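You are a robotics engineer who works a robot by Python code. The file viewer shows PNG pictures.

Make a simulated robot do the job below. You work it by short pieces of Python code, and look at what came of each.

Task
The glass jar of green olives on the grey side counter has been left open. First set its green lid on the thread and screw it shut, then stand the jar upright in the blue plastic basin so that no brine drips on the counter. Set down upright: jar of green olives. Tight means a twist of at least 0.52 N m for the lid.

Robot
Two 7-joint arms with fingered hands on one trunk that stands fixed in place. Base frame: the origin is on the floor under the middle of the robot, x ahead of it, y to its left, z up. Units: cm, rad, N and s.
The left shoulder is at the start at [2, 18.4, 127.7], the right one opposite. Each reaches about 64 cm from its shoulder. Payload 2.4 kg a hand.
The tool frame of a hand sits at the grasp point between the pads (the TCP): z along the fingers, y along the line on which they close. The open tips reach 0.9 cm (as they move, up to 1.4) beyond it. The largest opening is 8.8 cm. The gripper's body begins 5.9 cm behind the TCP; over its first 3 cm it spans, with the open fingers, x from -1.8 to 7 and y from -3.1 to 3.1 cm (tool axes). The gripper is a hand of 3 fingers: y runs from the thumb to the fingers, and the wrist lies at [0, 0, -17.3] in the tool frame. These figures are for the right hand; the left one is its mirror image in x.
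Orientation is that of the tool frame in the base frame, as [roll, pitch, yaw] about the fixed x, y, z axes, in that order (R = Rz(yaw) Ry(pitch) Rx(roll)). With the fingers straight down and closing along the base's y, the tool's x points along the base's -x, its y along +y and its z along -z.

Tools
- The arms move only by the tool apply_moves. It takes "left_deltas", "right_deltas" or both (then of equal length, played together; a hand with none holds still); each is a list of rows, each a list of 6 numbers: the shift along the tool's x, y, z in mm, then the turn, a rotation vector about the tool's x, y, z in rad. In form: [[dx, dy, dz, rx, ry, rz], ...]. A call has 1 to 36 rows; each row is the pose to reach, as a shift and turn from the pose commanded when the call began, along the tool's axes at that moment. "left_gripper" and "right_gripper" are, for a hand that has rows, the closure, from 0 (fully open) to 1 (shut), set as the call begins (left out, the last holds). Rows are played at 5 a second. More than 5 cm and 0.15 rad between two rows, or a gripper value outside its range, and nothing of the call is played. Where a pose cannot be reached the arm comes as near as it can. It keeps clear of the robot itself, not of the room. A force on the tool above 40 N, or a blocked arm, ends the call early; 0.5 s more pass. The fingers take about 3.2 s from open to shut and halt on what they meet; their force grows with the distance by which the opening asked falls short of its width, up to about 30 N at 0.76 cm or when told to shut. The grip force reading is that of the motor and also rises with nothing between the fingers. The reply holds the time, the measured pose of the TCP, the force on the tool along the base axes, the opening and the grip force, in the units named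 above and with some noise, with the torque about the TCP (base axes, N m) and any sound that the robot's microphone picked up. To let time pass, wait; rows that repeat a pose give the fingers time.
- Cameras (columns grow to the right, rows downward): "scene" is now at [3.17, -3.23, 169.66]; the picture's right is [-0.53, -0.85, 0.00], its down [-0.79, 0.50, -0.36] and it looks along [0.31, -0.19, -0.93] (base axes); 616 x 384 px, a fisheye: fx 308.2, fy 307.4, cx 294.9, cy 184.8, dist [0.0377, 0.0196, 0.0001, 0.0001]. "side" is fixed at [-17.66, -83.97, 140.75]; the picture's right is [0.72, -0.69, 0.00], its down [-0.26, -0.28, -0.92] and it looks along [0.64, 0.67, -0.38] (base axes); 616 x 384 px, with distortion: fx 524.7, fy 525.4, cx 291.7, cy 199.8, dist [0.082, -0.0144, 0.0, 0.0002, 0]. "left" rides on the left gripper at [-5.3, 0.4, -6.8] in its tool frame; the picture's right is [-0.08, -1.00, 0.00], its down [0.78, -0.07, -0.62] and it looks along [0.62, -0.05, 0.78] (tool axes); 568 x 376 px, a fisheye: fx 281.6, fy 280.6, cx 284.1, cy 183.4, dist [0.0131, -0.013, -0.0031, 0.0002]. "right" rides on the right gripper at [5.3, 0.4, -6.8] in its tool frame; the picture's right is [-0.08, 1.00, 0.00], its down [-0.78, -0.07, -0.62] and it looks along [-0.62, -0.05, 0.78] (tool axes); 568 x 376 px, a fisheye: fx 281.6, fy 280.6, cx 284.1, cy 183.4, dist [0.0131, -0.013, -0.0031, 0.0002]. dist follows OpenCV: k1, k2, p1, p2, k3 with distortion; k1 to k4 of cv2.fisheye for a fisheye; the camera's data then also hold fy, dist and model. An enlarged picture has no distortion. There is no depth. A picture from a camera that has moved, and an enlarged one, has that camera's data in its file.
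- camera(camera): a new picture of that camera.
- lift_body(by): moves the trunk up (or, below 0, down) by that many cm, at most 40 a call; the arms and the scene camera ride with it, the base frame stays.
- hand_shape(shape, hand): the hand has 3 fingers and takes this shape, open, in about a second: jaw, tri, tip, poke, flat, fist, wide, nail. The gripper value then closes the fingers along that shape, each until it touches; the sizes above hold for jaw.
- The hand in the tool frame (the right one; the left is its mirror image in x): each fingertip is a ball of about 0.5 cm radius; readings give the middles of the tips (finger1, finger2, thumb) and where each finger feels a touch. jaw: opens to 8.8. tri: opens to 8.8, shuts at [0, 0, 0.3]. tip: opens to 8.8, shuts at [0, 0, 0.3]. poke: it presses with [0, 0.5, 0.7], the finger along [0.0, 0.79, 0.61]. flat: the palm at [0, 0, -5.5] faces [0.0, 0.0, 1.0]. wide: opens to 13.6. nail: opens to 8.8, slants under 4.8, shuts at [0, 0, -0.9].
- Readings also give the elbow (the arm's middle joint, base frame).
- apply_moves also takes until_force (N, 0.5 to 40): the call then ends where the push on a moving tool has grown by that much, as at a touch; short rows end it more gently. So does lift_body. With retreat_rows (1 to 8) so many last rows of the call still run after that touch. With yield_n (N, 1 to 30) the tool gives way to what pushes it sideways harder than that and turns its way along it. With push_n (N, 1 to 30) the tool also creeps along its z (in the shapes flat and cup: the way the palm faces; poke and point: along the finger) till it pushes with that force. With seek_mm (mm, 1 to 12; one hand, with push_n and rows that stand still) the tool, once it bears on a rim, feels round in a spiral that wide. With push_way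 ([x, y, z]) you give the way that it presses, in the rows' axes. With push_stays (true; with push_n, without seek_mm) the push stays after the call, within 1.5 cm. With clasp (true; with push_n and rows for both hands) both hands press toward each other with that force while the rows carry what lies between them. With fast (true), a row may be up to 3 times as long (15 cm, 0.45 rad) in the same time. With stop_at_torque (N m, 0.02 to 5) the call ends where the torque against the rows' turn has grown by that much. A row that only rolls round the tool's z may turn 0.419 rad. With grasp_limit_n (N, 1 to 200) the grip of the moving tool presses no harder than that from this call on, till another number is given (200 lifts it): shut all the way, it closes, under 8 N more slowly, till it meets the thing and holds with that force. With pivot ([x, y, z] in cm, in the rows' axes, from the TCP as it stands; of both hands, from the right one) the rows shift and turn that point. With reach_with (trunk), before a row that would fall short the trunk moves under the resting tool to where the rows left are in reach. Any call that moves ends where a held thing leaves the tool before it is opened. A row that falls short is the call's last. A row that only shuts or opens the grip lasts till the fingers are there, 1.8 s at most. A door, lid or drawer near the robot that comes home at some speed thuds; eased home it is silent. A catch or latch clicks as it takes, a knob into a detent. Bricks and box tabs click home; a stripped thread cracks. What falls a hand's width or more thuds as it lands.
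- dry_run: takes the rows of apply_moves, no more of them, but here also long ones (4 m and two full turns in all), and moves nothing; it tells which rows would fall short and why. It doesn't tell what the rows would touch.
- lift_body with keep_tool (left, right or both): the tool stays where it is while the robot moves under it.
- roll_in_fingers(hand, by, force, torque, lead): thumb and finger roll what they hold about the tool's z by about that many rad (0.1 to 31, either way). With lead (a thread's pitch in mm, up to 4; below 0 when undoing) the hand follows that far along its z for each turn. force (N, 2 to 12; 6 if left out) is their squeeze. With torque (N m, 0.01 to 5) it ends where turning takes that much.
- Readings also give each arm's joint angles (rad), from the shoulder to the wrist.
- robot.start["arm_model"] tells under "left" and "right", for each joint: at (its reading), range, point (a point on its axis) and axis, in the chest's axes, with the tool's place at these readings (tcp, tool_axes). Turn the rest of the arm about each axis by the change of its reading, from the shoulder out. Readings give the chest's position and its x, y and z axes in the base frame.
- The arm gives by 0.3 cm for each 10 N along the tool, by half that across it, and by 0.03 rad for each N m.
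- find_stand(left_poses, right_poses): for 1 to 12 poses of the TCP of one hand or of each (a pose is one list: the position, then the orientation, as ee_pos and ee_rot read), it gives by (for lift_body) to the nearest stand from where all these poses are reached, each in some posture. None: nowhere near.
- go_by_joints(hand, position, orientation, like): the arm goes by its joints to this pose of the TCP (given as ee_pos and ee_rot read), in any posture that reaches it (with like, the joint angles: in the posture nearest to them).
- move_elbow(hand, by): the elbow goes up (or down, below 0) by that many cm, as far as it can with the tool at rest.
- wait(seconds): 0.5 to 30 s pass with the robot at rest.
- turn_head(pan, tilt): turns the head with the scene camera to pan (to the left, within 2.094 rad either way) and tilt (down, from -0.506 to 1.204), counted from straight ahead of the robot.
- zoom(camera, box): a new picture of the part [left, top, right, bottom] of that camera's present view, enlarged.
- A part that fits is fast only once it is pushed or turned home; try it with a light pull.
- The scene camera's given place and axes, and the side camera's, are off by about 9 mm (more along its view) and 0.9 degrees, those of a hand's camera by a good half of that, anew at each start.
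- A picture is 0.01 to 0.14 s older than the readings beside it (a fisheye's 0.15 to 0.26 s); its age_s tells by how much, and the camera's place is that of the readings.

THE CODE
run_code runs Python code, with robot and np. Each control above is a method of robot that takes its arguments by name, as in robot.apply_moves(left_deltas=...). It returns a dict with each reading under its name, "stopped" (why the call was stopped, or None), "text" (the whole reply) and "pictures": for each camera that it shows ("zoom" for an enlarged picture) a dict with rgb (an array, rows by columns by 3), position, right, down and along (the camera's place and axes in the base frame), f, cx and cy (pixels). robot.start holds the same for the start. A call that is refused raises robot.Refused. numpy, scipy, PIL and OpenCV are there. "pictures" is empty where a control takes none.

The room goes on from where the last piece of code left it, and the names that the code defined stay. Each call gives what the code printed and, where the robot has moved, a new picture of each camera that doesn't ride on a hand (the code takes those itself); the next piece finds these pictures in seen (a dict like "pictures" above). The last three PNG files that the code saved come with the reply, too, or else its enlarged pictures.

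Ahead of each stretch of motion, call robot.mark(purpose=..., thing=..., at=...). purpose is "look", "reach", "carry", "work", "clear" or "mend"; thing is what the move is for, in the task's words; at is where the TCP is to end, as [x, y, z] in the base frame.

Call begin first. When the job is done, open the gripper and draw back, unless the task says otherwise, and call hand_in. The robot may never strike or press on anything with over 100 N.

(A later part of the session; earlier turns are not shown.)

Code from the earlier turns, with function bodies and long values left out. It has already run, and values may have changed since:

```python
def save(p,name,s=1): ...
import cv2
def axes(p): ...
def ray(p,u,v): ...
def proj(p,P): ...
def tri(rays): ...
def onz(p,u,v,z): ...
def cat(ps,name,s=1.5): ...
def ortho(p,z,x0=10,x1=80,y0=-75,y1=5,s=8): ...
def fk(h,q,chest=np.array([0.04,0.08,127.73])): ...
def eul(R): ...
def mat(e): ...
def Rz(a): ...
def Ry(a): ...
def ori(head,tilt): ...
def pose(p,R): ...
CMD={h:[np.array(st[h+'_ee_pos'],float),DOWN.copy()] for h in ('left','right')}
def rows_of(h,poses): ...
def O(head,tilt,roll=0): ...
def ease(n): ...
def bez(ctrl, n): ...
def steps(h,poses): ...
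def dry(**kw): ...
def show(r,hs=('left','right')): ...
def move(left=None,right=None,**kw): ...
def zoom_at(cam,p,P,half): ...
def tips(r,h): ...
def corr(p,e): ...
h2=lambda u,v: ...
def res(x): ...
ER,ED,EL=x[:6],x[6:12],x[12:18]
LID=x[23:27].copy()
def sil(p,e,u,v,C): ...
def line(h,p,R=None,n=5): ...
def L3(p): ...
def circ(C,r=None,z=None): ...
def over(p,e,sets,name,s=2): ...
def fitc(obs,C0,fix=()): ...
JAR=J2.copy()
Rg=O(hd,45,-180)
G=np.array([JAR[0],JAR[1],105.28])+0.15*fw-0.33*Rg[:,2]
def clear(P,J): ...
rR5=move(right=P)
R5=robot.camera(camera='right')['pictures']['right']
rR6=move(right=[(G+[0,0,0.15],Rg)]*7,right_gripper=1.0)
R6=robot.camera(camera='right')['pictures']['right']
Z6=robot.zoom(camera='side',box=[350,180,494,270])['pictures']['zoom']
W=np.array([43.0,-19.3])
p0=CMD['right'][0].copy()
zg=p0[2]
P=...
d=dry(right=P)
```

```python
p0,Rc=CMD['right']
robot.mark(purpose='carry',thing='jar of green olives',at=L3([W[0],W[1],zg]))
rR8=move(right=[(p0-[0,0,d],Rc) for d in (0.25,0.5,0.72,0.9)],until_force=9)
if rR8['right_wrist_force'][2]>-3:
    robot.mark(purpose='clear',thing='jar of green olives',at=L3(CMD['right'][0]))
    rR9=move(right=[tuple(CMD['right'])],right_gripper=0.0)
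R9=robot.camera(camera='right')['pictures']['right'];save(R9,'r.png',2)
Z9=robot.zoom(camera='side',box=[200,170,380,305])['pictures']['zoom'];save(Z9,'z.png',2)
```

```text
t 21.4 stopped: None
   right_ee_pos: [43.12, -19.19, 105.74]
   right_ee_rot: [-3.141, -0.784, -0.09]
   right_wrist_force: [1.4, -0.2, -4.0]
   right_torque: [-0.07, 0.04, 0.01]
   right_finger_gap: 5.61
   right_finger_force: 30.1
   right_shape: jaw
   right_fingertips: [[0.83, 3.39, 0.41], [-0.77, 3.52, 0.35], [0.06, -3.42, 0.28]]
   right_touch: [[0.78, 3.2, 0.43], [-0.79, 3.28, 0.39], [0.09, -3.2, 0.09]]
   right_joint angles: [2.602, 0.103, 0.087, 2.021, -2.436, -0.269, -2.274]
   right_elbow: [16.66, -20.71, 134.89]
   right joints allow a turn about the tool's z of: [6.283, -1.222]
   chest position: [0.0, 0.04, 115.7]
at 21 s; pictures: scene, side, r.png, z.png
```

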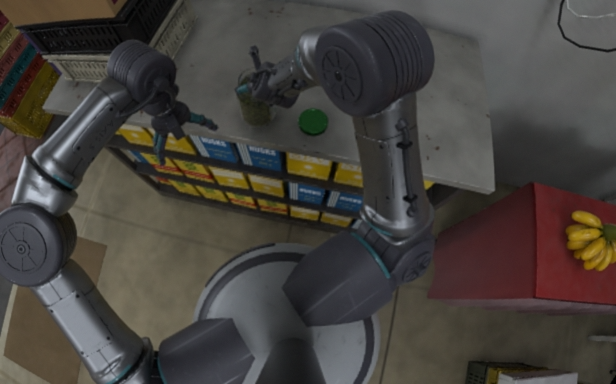

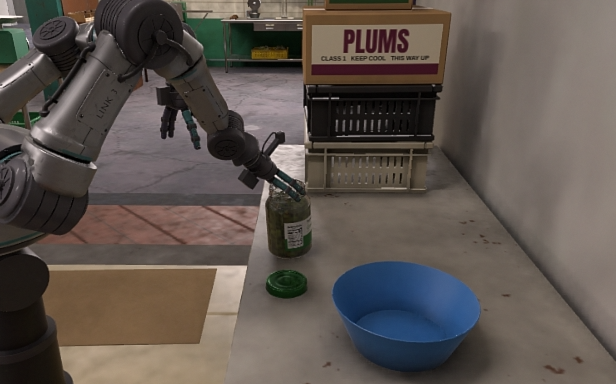

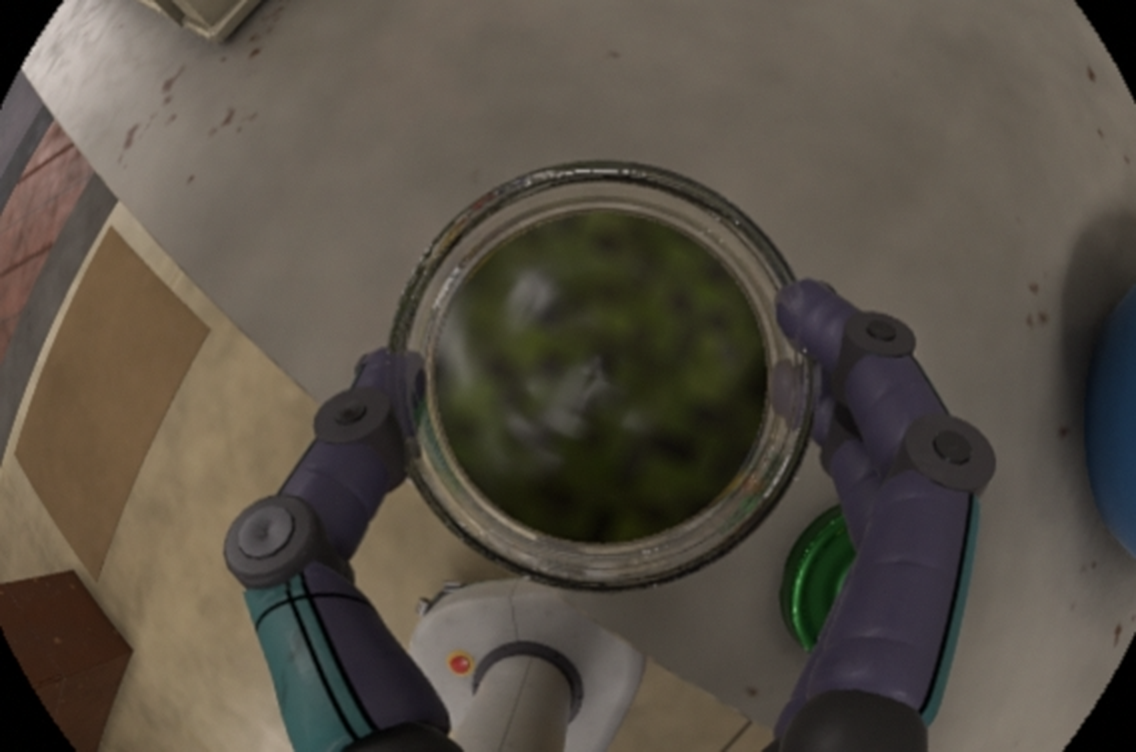

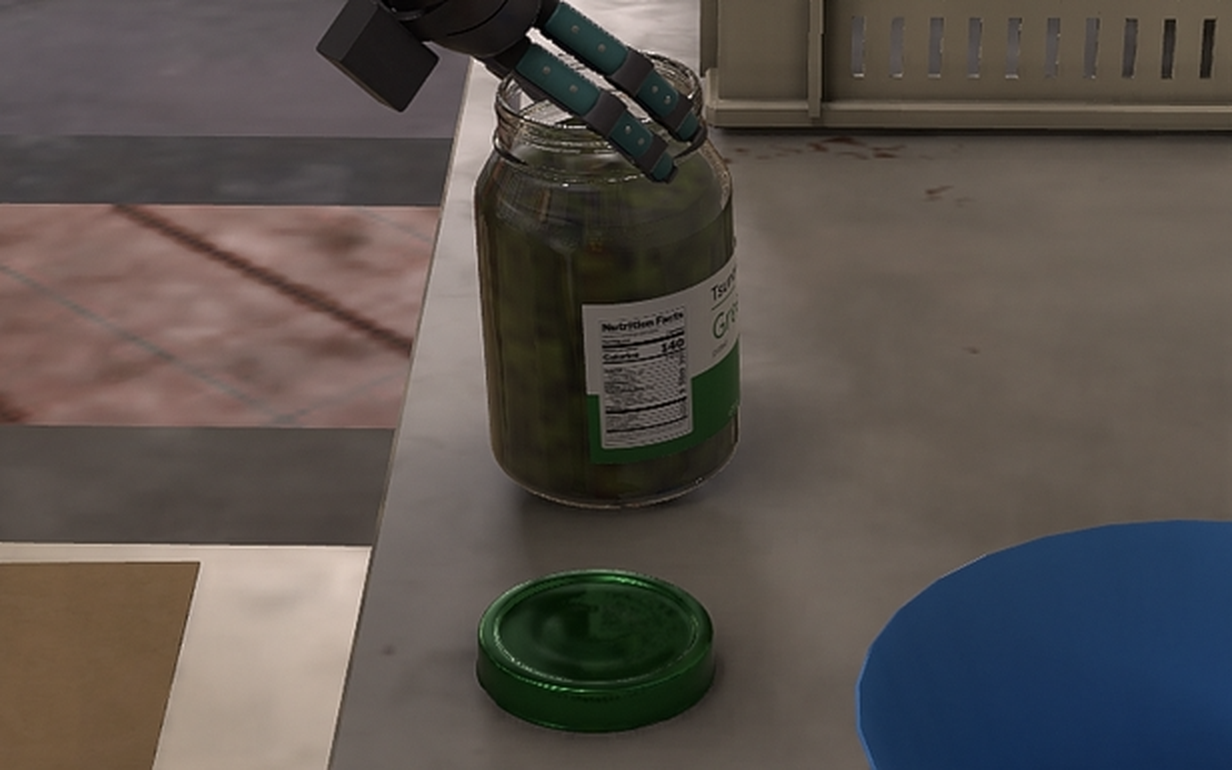

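```python
p0,Rc=CMD['right'];p0=p0-[0,0,0.12]
robot.mark(purpose='clear',thing='jar of green olives',at=L3(p0))
rR9=move(right=[(p0,Rc)]*5,right_gripper=0.0)
R9=robot.camera(camera='right')['pictures']['right']
JAR=np.array([43.25,-19.15,106.28,3.28])
over(R9,ER,[circ(JAR),tips(rR9,'right')],'r.png')
preL=np.array([LID[0],LID[1],98.5])
PR=bez([list(p0)+[-5,45,-180],list(p0-8*Rc[:,2])+[-8,40,-180],[LID[0],LID[1],109,-15,5,-180],list(preL)+[-15,0,-180]],16)
RL=O(-43,88,0);GL=np.array([JAR[0],JAR[1],98.0]);pl=GL-10*RL[:,2]
PL=bez([list(CMD['left'][0])+[0,0,0],list(GL-14*RL[:,2]+[0,2,3])+[-25,55,0],list(pl)+[-43,88,0]],16)
print(clear(PR,JAR),steps('right',PR),steps('left',PL));d=dry(right=PR,left=PL);print(d)
```

```text
t 22.9 stopped: None
   right_ee_pos: [42.97, -19.19, 105.41]
   right_ee_rot: [-3.14, -0.784, -0.092]
   right_wrist_force: [-0.2, -0.6, -0.1]
   right_mean force: [0.58, 0.52, 0.51]
   right_torque: [-0.01, 0.03, 0.0]
   right_finger_gap: 8.75
   right_finger_force: 0.0
   right_shape: jaw
   right_fingertips: [[0.82, 4.87, 0.42], [-0.78, 4.88, 0.32], [-0.03, -4.87, 0.2]]
   right_joint angles: [2.595, 0.115, 0.093, 2.028, -2.447, -0.283, -2.272]
   right_elbow: [16.73, -21.11, 134.74]
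   right joints allow a turn about the tool's z of: [6.283, -1.222]
   chest position: [0.04, 0.05, 115.64]
[0.808 0.802 0.821 1.155 1.579 1.859 2.007 2.158 2.505 3.175 3.902 4.509 4.883 5.033 5.07  5.073] (np.float64(1.96), 0.08871295500867621) (np.float64(1.94), 0.1618305140893047)
every row is in reach
left fingertips at the last pose, as now bent (base frame): [[39.4, -9.0, 99.2], [39.4, -9.0, 97.6], [32.7, -16.2, 98.4]]
right fingertips at the last pose, as now bent (base frame): [[33.7, -33.4, 98.1], [32.2, -33.0, 98.2], [35.5, -23.7, 98.3]]
at 23 s; pictures: scene, side, r.png
```

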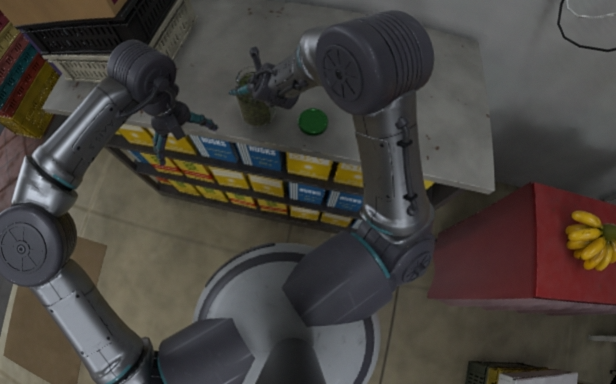

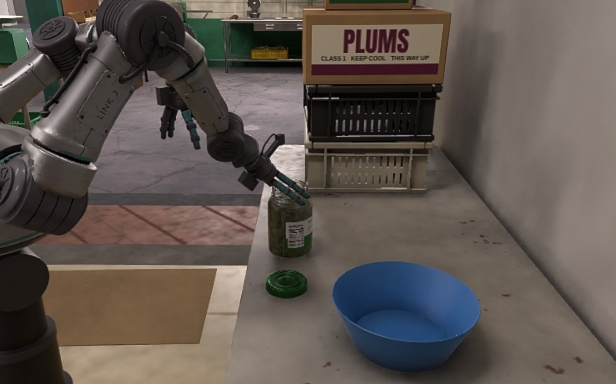

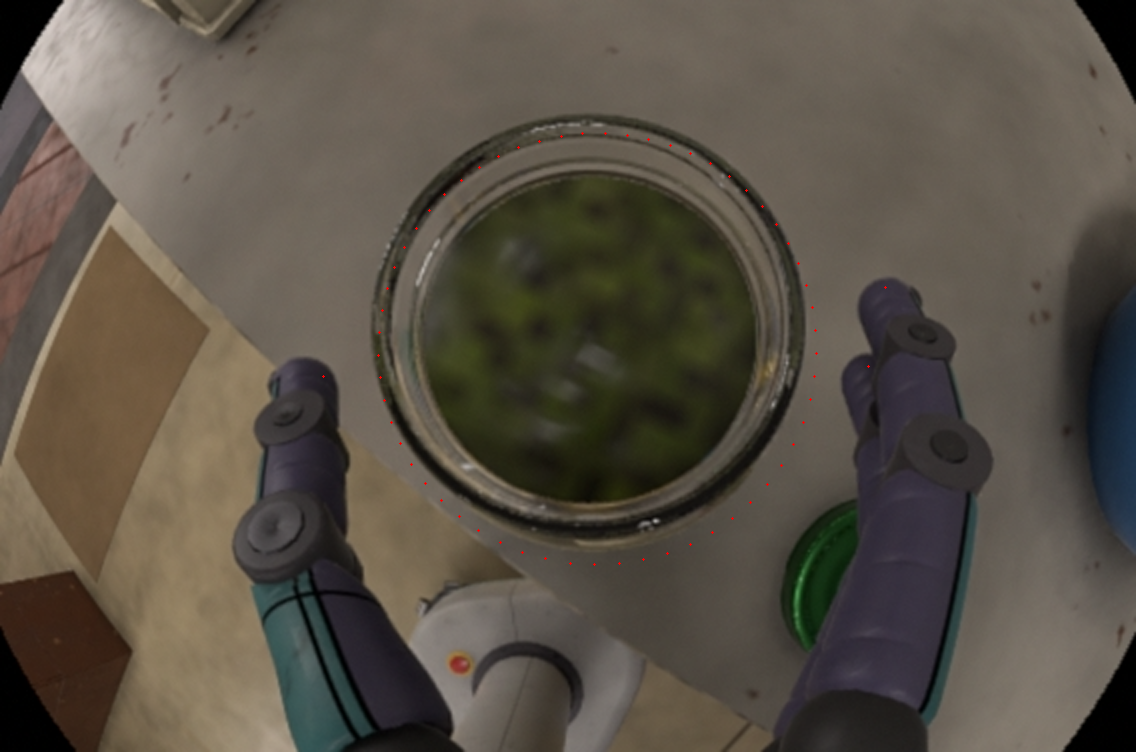

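```python
obs9=(R9,ER,[h2(371,330),h2(805,325),h2(588,114),h2(590,539),h2(435,178),h2(742,178)])
J3,rs=fitc([obs9],JAR,fix=(3,));print(J3,rs);JAR[:2]=J3[:2]
n=19
PR=bez([list(p0)+[-5,45,-180],list(p0-8*Rc[:,2])+[-8,40,-180],[LID[0],LID[1],109,-15,5,-180],list(preL)+[-15,0,-180]],n)
GL=np.array([JAR[0],JAR[1],98.0]);pl=GL-10*RL[:,2]
PL=bez([list(CMD['left'][0])+[0,0,0],list(GL-14*RL[:,2]+[0,2,3])+[-25,55,0],list(pl)+[-43,88,0]],n)
robot.mark(purpose='reach',thing='green lid',at=L3(preL))
r10=move(right=PR,left=PL)
R10=robot.camera(camera='right')['pictures']['right'];L10=robot.camera(camera='left')['pictures']['left']
over(R10,ER,[circ(LID),tips(r10,'right')],'r.png')
over(L10,EL,[circ(JAR),circ(JAR,4.17,93.5),circ(JAR,4.17,102.6),tips(r10,'left')],'l.png')
Z10=robot.zoom(camera='side',box=[180,170,380,305])['pictures']['zoom'];over(Z10,ED,[circ(JAR),circ(LID)],'z.png')
```

```text
[ 43.635 -19.062 106.252   3.28 ] [ 0.028  0.143  0.384 -0.008 -0.193 -0.354 -0.001]
t 27.0 stopped: None
   left_ee_pos: [36.18, -12.37, 98.32]
   left_ee_rot: [3.056, 1.532, 2.304]
   left_wrist_force: [0.0, 0.5, -0.1]
   left_torque: [0.02, 0.01, 0.03]
   left_finger_gap: 8.79
   left_finger_force: 0.0
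   left_shape: jaw
   left_fingertips: [[-0.79, 4.97, 0.33], [0.81, 4.87, 0.33], [0.0, -5.01, 0.27]]
   left_joint angles: [1.658, -0.115, 0.731, 1.772, -0.405, 1.262, 0.885]
   left_elbow: [25.75, 14.14, 115.86]
   right_ee_pos: [34.07, -28.45, 98.5]
   right_ee_rot: [3.141, 0.0, -0.262]
   right_wrist_force: [0.5, 0.2, -1.1]
   right_torque: [0.01, 0.03, 0.01]
   right_finger_gap: 8.68
   right_finger_force: 0.1
   right_shape: jaw
   right_fingertips: [[0.82, 4.87, 0.42], [-0.78, 4.88, 0.32], [-0.03, -4.87, 0.2]]
   right_joint angles: [2.311, -0.101, -0.522, 1.747, -2.484, 0.773, -2.119]
   right_elbow: [21.03, -17.45, 130.23]
   left joints allow a turn about the tool's z of: [4.189, -5.061]
   right joints allow a turn about the tool's z of: [5.411, -1.047]
   chest position: [0.04, 0.04, 115.64]
at 27 s; pictures: scene, side, r.png, l.png, z.png
```

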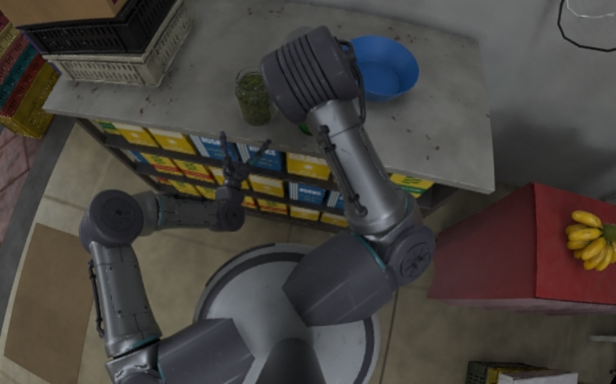

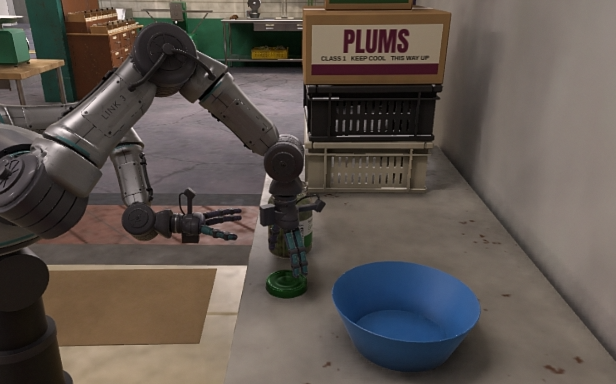

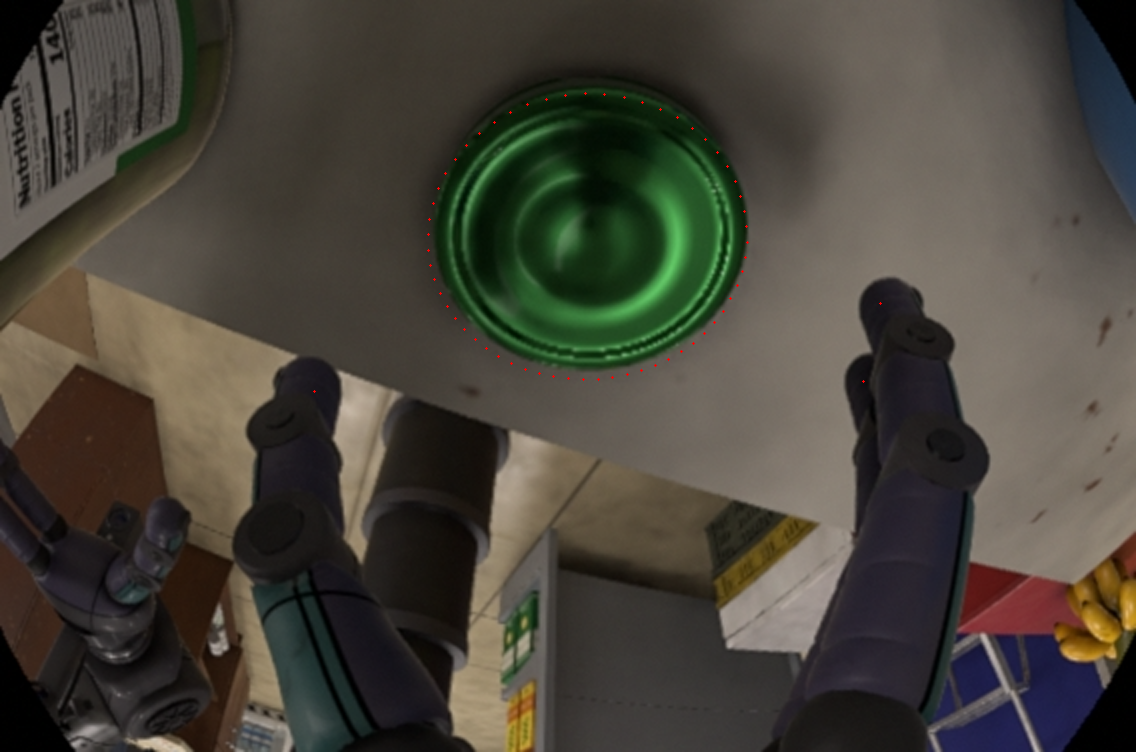

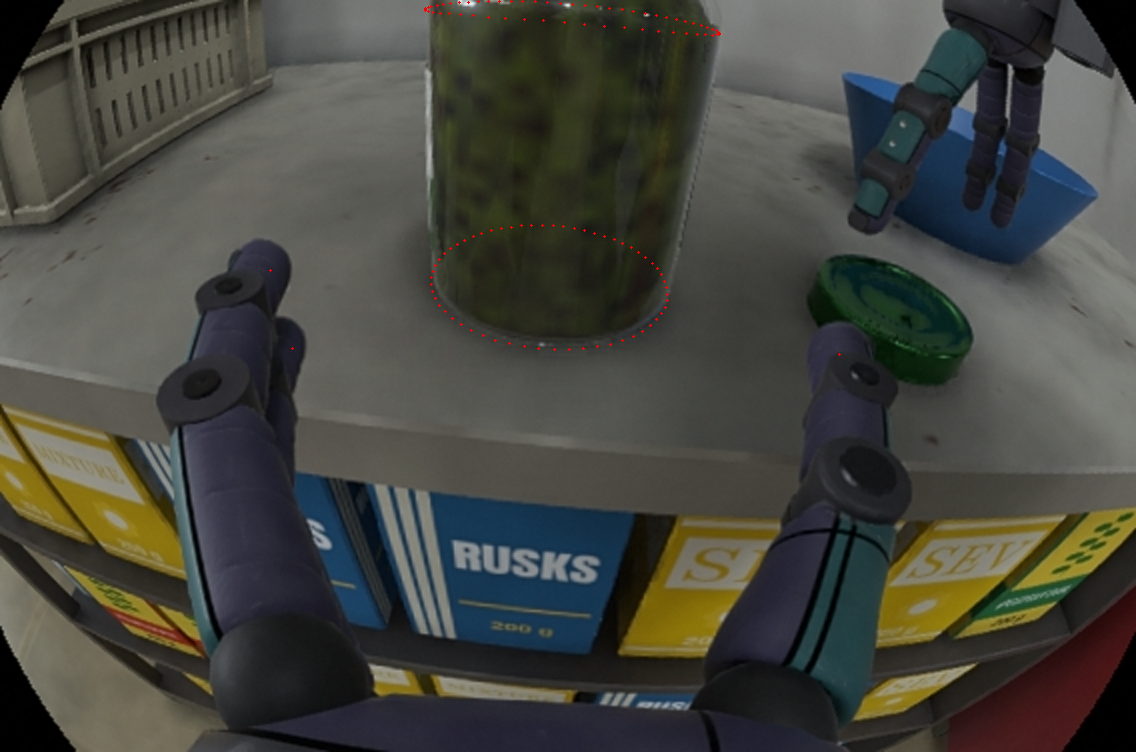

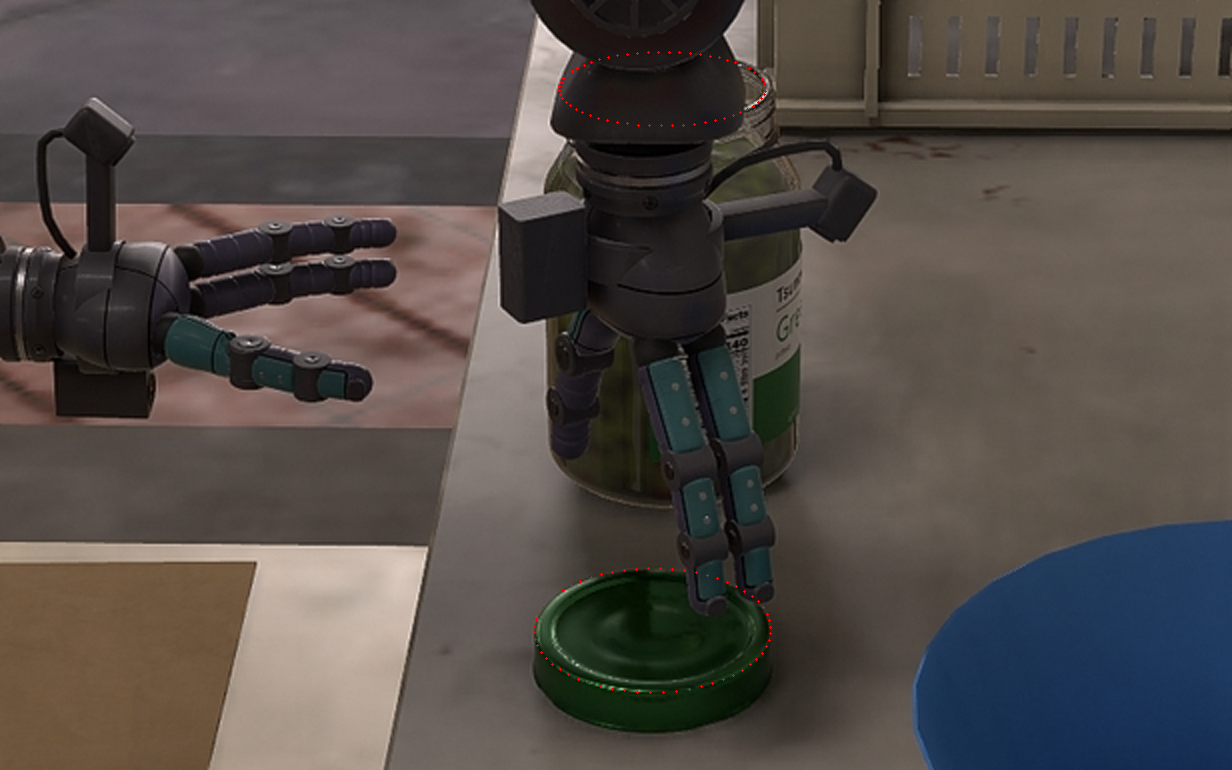

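```python
def green_contour(p,thr=12):
    im=p['rgb'].astype(int);m=((im[...,1]-np.maximum(im[...,0],im[...,2]))>thr).astype(np.uint8)
    m=cv2.morphologyEx(m,cv2.MORPH_CLOSE,np.ones((5,5),np.uint8))
    cs,_=cv2.findContours(m,cv2.RETR_EXTERNAL,cv2.CHAIN_APPROX_NONE)
    return max(cs,key=cv2.contourArea)[:,0,:].astype(float)
o10=(R10,ER,[h2(435,238),h2(747,232),h2(592,369),h2(480,332),h2(702,330)])
print(fitc([o10],LID,fix=(3,)));print(fitc([o10],LID,fix=(2,)))
print(fitc([o10,(L10,EL,[h2(840,254),h2(973,338),h2(920,278)]),(Z10,ED,[h2(533,640),h2(773,640),h2(650,570)])],LID))
for h in ('right','left'):
    print(h,fk(h,r10[h+'_joint angles'],np.array(r10['chest position']))[0],r10[h+'_ee_pos'],CMD[h][0])
print('spot',tri([ray(corr(R10,ER),*h2(470,391)),ray(corr(L10,EL),*h2(931,440)),ray(corr(Z10,ED),*h2(443,650))]))
print('cam',R10['position'],np.array(r10['right_ee_pos'])+mat(r10['right_ee_rot'])@[5.3,.4,-6.8])
print(proj(corr(L10,EL),tips(r10,'right'))*2,proj(corr(Z10,ED),tips(r10,'right'))*2)
print([robot.camera(camera='right')['pictures']['right']['position'] for i in range(5)])
```

```text
(array([ 34.205, -28.643,  94.184,   3.456]), array([-0.155, -0.248, -1.035,  0.619,  0.785, -0.007]))
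(array([ 34.343, -28.68 ,  94.479,   3.364]), array([-0.147, -0.239, -1.02 ,  0.611,  0.775,  0.002]))
(array([ 34.214, -28.66 ,  94.309,   3.431]), array([ 0.026, -0.866, -2.189, -0.034, -0.392,  0.563,  3.572,  0.754,  0.803,  0.118,  0.756]))
right [ 34.093 -28.432  98.504] [34.07, -28.45, 98.5] [ 34.205 -28.542  98.5  ]
left [ 36.215 -12.296  98.377] [36.18, -12.37, 98.32] [ 36.326 -12.246  98.349]
spot (array([ 30.366, -23.567,  93.004]), [0.16, 0.13, 0.13])
cam [ 39.13 -30.4  105.29] [ 39.087 -30.205 105.3  ]
[[962.906 202.903]
 [992.922 219.01 ]
 [864.018 219.99 ]] [[755.027 588.408]
 [704.598 599.857]
 [568.303 443.802]]
[array([ 39.13, -30.4 , 105.29]), array([ 39.13, -30.4 , 105.29]), array([ 39.13, -30.4 , 105.29]), array([ 39.13, -30.4 , 105.29]), array([ 39.13, -30.4 , 105.29])]
at 27 s; pictures: none, as the robot has not moved
```

```python
LID=np.array([34.21,-28.65,94.25,3.45])
robot.mark(purpose='reach',thing='jar of green olives',at=L3(CMD['left'][0]))
r11=robot.hand_shape(shape='wide',hand='left');show(r11)
GLid=np.array([34.28,-28.62,94.22])
robot.mark(purpose='reach',thing='green lid',at=L3(GLid))
r12=move(right=line('right',GLid,n=6))
R12=robot.camera(camera='right')['pictures']['right'];L12=robot.camera(camera='left')['pictures']['left']
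over(R12,ER,[circ(LID),tips(r12,'right')],'r.png')
Z12=robot.zoom(camera='side',box=[236,245,338,309])['pictures']['zoom'];save(Z12,'z.png',1.5)
L12z=zoom_at('left',L12,LID[:3],70);save(L12z,'l.png',1.3)
print(tips(r12,'right'),R12['position'])
```

```text
t 27.9 stopped: None
   left_ee_pos: [36.19, -12.35, 98.32]
   left_ee_rot: [3.053, 1.532, 2.301]
   left_wrist_force: [0.8, 0.3, 0.1]
   left_torque: [-0.03, -0.01, 0.01]
   left_finger_gap: 13.57
   left_finger_force: 0.1
   left_shape: wide
   left_fingertips: [[-0.81, 7.12, -1.11], [0.79, 7.11, -1.09], [-0.02, -7.26, -1.41]]
   left_joint angles: [1.658, -0.113, 0.731, 1.773, -0.405, 1.262, 0.885]
   left_elbow: [25.75, 14.14, 115.86]
   right_ee_pos: [34.09, -28.44, 98.53]
   right_ee_rot: [3.139, -0.002, -0.26]
   right_wrist_force: [0.1, -0.1, 0.7]
   right_torque: [0.02, -0.03, -0.02]
   right_finger_gap: 8.68
   right_finger_force: 0.0
   right_shape: jaw
   right_fingertips: [[0.82, 4.87, 0.42], [-0.78, 4.88, 0.32], [-0.03, -4.87, 0.2]]
   right_joint angles: [2.313, -0.103, -0.522, 1.747, -2.484, 0.773, -2.119]
   right_elbow: [21.03, -17.45, 130.23]
   chest position: [0.04, 0.05, 115.64]
t 29.5 stopped: None
   right_ee_pos: [34.16, -28.42, 94.27]
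   right_ee_rot: [3.141, -0.002, -0.262]
   right_wrist_force: [-0.1, 0.4, -0.3]
   right_torque: [0.0, -0.01, -0.04]
   right_finger_gap: 8.68
   right_finger_force: 0.1
   right_shape: jaw
   right_fingertips: [[0.82, 4.87, 0.42], [-0.78, 4.88, 0.32], [-0.03, -4.87, 0.2]]
   right_joint angles: [2.199, -0.054, -0.469, 1.733, -2.435, 0.653, -2.154]
   right_elbow: [22.64, -18.32, 127.8]
   right joints allow a turn about the tool's z of: [5.411, -1.047]
   chest position: [0.04, 0.05, 115.64]
[[ 33.691 -33.337  93.855]
 [ 32.143 -32.932  93.951]
 [ 35.393 -23.709  94.067]] [ 39.14 -30.16 101.22]
at 30 s; pictures: scene, side, r.png, z.png, l.png
```

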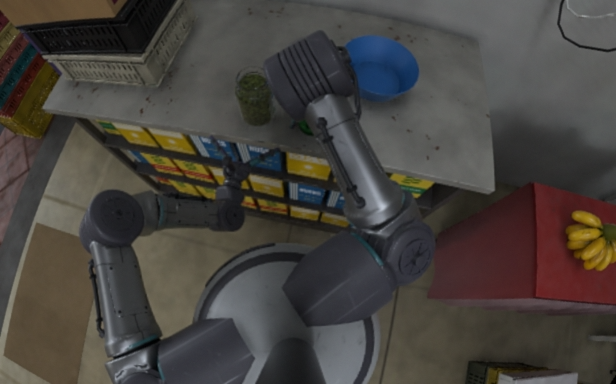

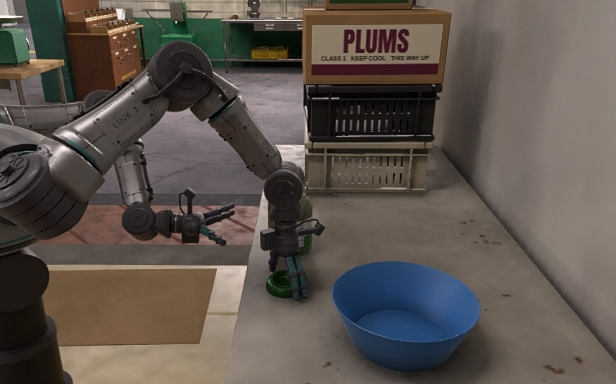

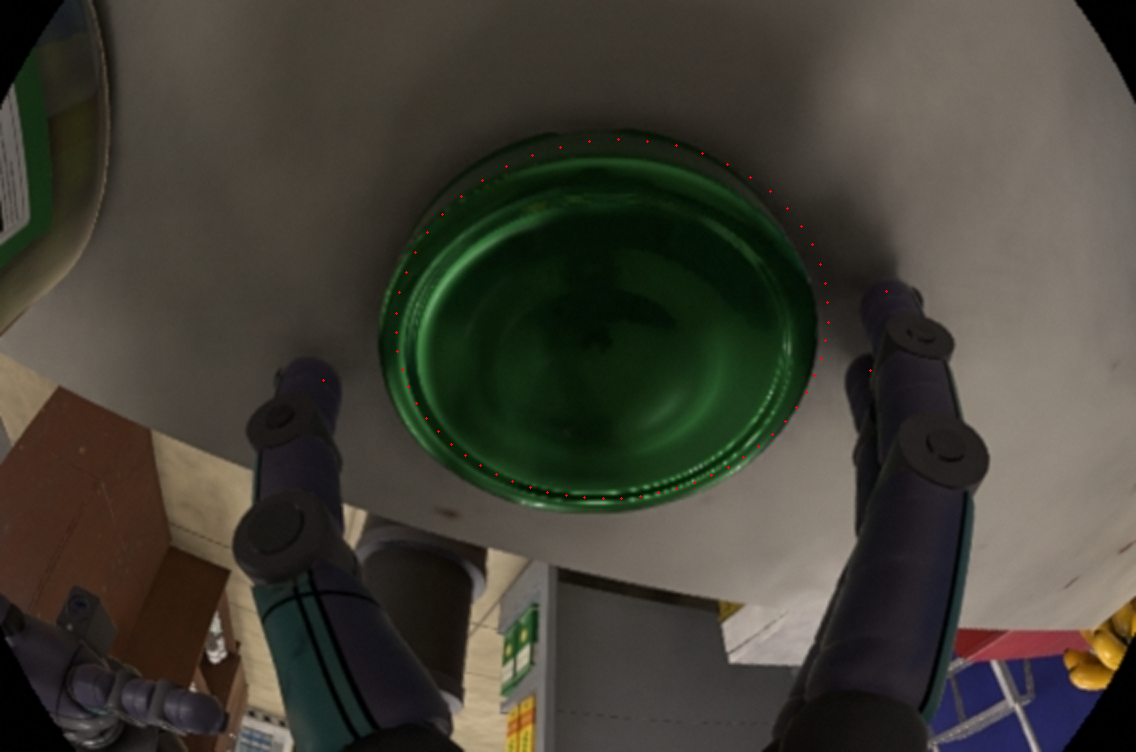

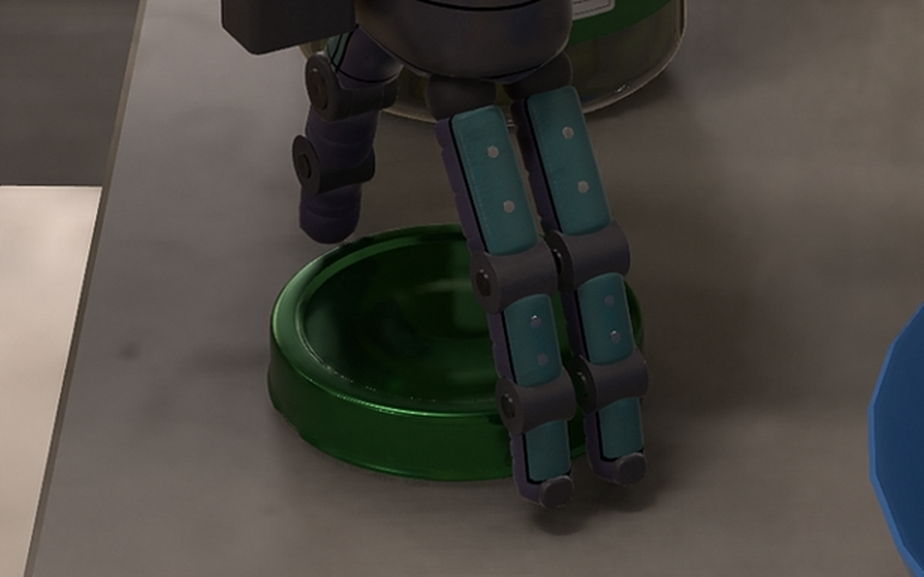

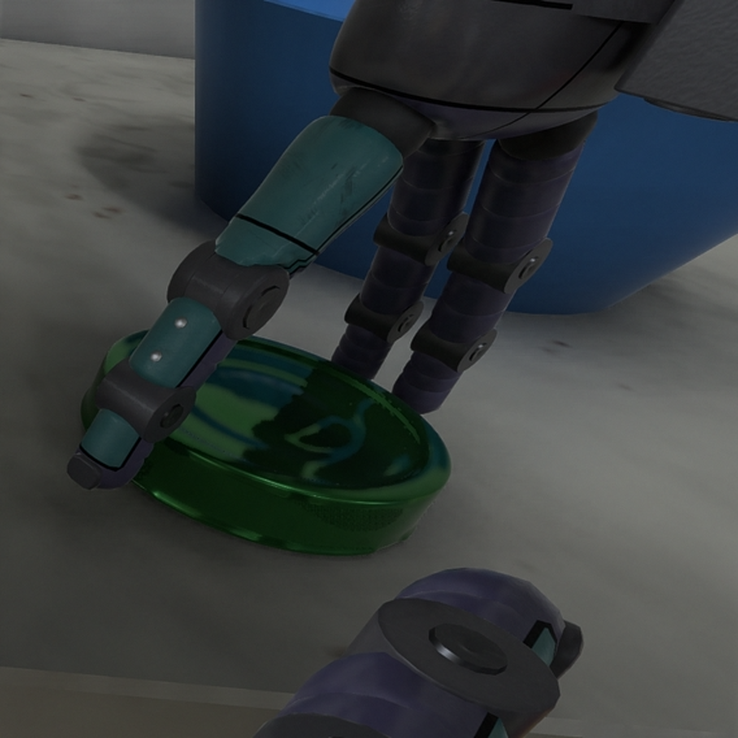

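```python
p0,Rc=CMD['right']
robot.mark(purpose='reach',thing='green lid',at=L3(p0-[0,0,.12]))
r13=move(right=[(p0-[0,0,0.12],Rc)]*6,right_gripper=1.0)
R13=robot.camera(camera='right')['pictures']['right']
over(R13,ER,[tips(r13,'right')],'r.png')
Z13=robot.zoom(camera='side',box=[236,245,338,309])['pictures']['zoom'];save(Z13,'z.png',1.5)
L13z=zoom_at('left',L12,LID[:3],70);save(L13z,'l.png',1.3)
print(tips(r13,'right'),R13['position'])
```

```text
t 31.2 stopped: None
   right_ee_pos: [34.09, -28.47, 94.15]
   right_ee_rot: [3.141, -0.002, -0.262]
   right_wrist_force: [0.7, -0.4, 0.4]
   right_mean force: [0.02, 0.08, 0.05]
   right_torque: [0.03, -0.03, 0.0]
   right_finger_gap: 6.22
   right_finger_force: 30.4
   right_shape: jaw
   right_fingertips: [[0.82, 3.66, 0.31], [-0.85, 3.6, 0.4], [0.01, -3.85, 0.36]]
   right_touch: [[0.63, 3.54, 0.26], [-0.61, 3.38, 0.25], [-0.02, -3.49, 0.07]]
   right_joint angles: [2.196, -0.052, -0.469, 1.731, -2.435, 0.651, -2.154]
   right_elbow: [22.63, -18.37, 127.68]
   right joints allow a turn about the tool's z of: [5.411, -1.047]
   chest position: [0.05, 0.05, 115.64]
[[ 33.935 -32.218  93.844]
 [ 32.337 -31.727  93.75 ]
 [ 35.098 -24.754  93.788]] [ 39.07 -30.19 101.1 ]
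at 31 s; pictures: scene, side, r.png, z.png, l.png
```

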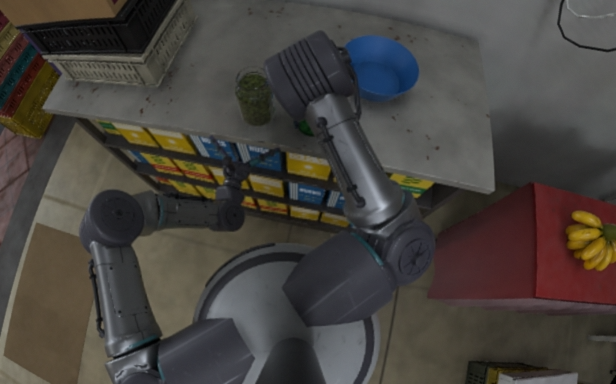

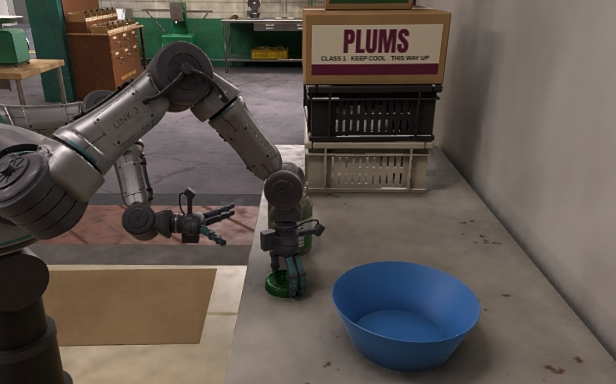

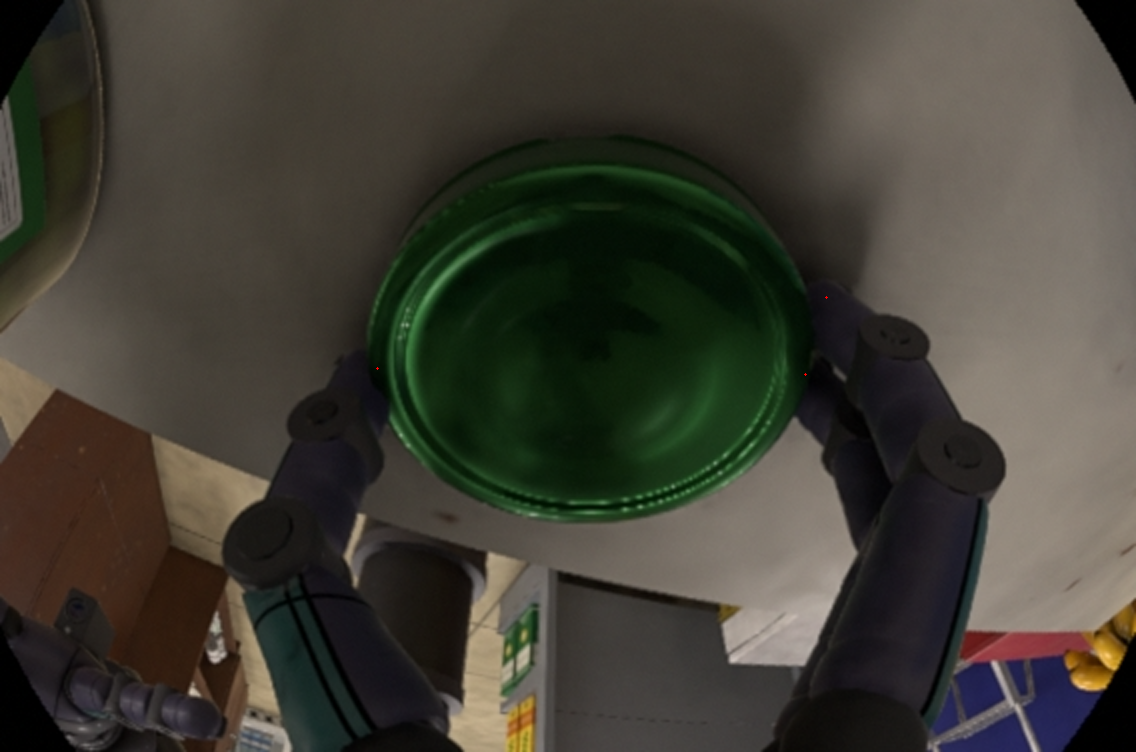

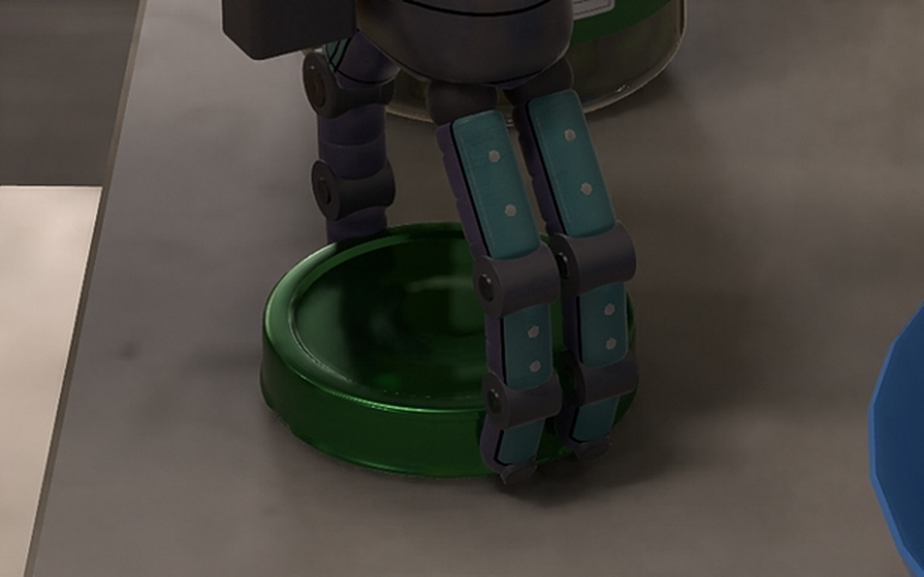

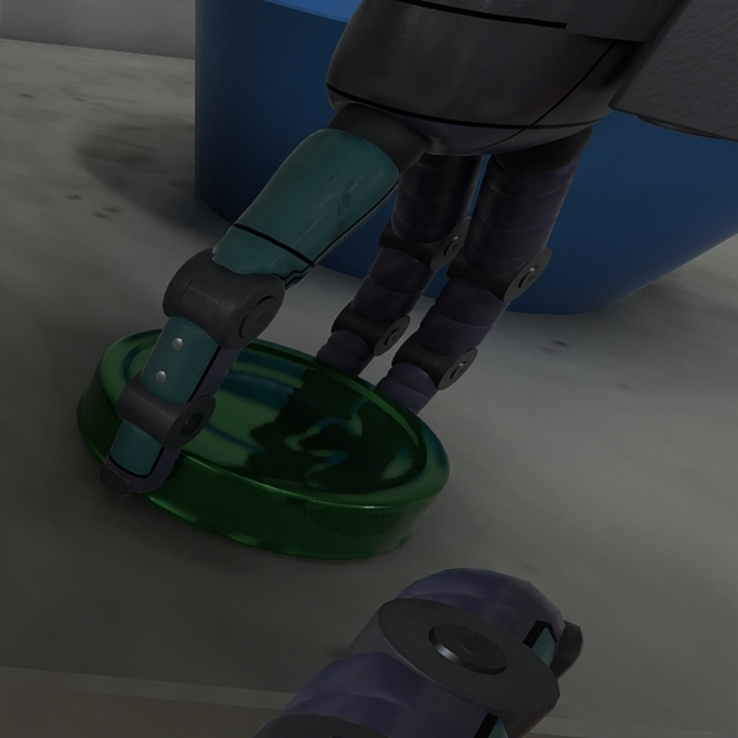

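```python
p0,Rc=CMD['right'];n=18
top=np.array([JAR[0]+.1,JAR[1]-.1,109.3])
def mk(roll): return bez([list(p0)+[-15,0,-180],[p0[0],p0[1],107,-15,0,-180],[p0[0]+1.5,p0[1]+1.5,113,-15,0,-180+roll*.6],list(top)+[-15,0,-180+roll]],n)
PL=[tuple(CMD['left'])]*6+line('left',GL+0.1*RL[:,2],n=n-6)
for roll in (-45,-50,-55,-60,-65,-70): print(roll,dry(right=mk(roll),left=PL).split('\n')[0])
PR=mk(-50)
print([round(float(np.hypot(max(np.linalg.norm(p[:2]-JAR[:2])-4.6-(4.2 if p[2]<105 else 3.4),0),max(p[2]-1.15-106.3,0))),1) for p,R in PR],steps('right',PR))
```

```text
-45 every row is in reach
-50 every row is in reach
-55 every row is in reach
-60 every row is in reach
-65 every row is in reach
-70 every row is in reach
[4.6, 4.6, 4.5, 4.4, 4.3, 3.9, 4.3, 3.7, 2.9, 2.5, 2.4, 2.7, 2.9, 2.8, 2.5, 2.2, 1.9, 1.8] (np.float64(2.28), 0.08718222428292628)
at 31 s; pictures: scene, side
```

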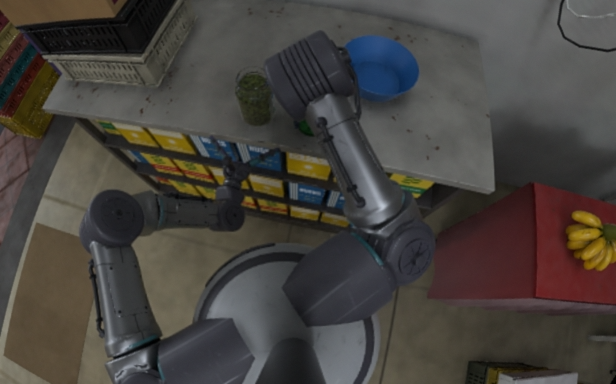

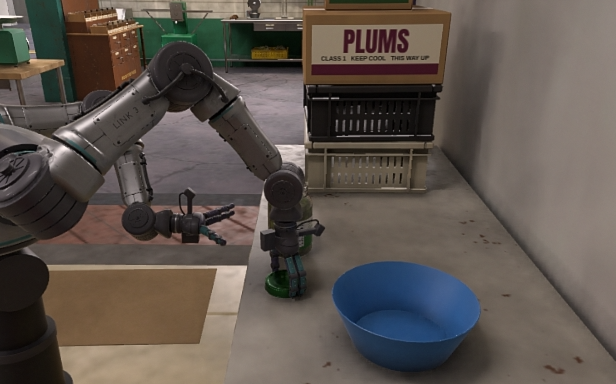

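```python
PR=mk(-55)
robot.mark(purpose='carry',thing='green lid',at=L3(top))
r14=move(right=PR,left=PL)
R14=robot.camera(camera='right')['pictures']['right'];L14=robot.camera(camera='left')['pictures']['left']
over(R14,ER,[circ(JAR),tips(r14,'right')],'r.png')
over(L14,EL,[circ(JAR,4.17,93.5),circ(JAR,4.17,98),tips(r14,'left')],'l.png')
Z14=robot.zoom(camera='side',box=[210,155,370,265])['pictures']['zoom'];over(Z14,ED,[circ(JAR)],'z.png')
```

```text
t 35.1 stopped: None
   left_ee_pos: [43.68, -19.12, 98.09]
   left_ee_rot: [3.047, 1.534, 2.296]
   left_wrist_force: [-0.3, -0.6, 0.8]
   left_torque: [-0.03, 0.02, -0.01]
   left_finger_gap: 13.57
   left_finger_force: 0.1
   left_shape: wide
   left_fingertips: [[-0.81, 7.21, -1.2], [0.72, 7.18, -1.27], [0.06, -7.29, -1.53]]
   left_joint angles: [1.45, -0.3, 0.86, 1.054, -0.469, 0.791, 0.925]
   left_elbow: [23.88, 9.71, 111.48]
   right_ee_pos: [43.76, -19.09, 109.4]
   right_ee_rot: [-3.138, -0.003, 0.699]
   right_wrist_force: [0.2, 1.1, -0.4]
   right_torque: [-0.01, -0.02, 0.01]
   right_finger_gap: 5.89
   right_finger_force: 30.2
   right_shape: jaw
   right_fingertips: [[0.82, 3.66, 0.31], [-0.85, 3.6, 0.4], [0.01, -3.85, 0.36]]
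   right_touch: [[0.72, 3.54, 0.25], [-0.73, 3.4, 0.31], [0.05, -3.5, -0.07]]
   right_joint angles: [2.253, -0.175, -0.401, 0.97, -2.712, 1.368, -2.498]
   right_elbow: [21.76, -15.34, 128.7]
   left joints allow a turn about the tool's z of: [4.014, -4.014]
   right joints allow a turn about the tool's z of: [5.76, -0.524]
   chest position: [0.05, 0.05, 115.68]
at 35 s; pictures: scene, side, r.png, l.png, z.png
```

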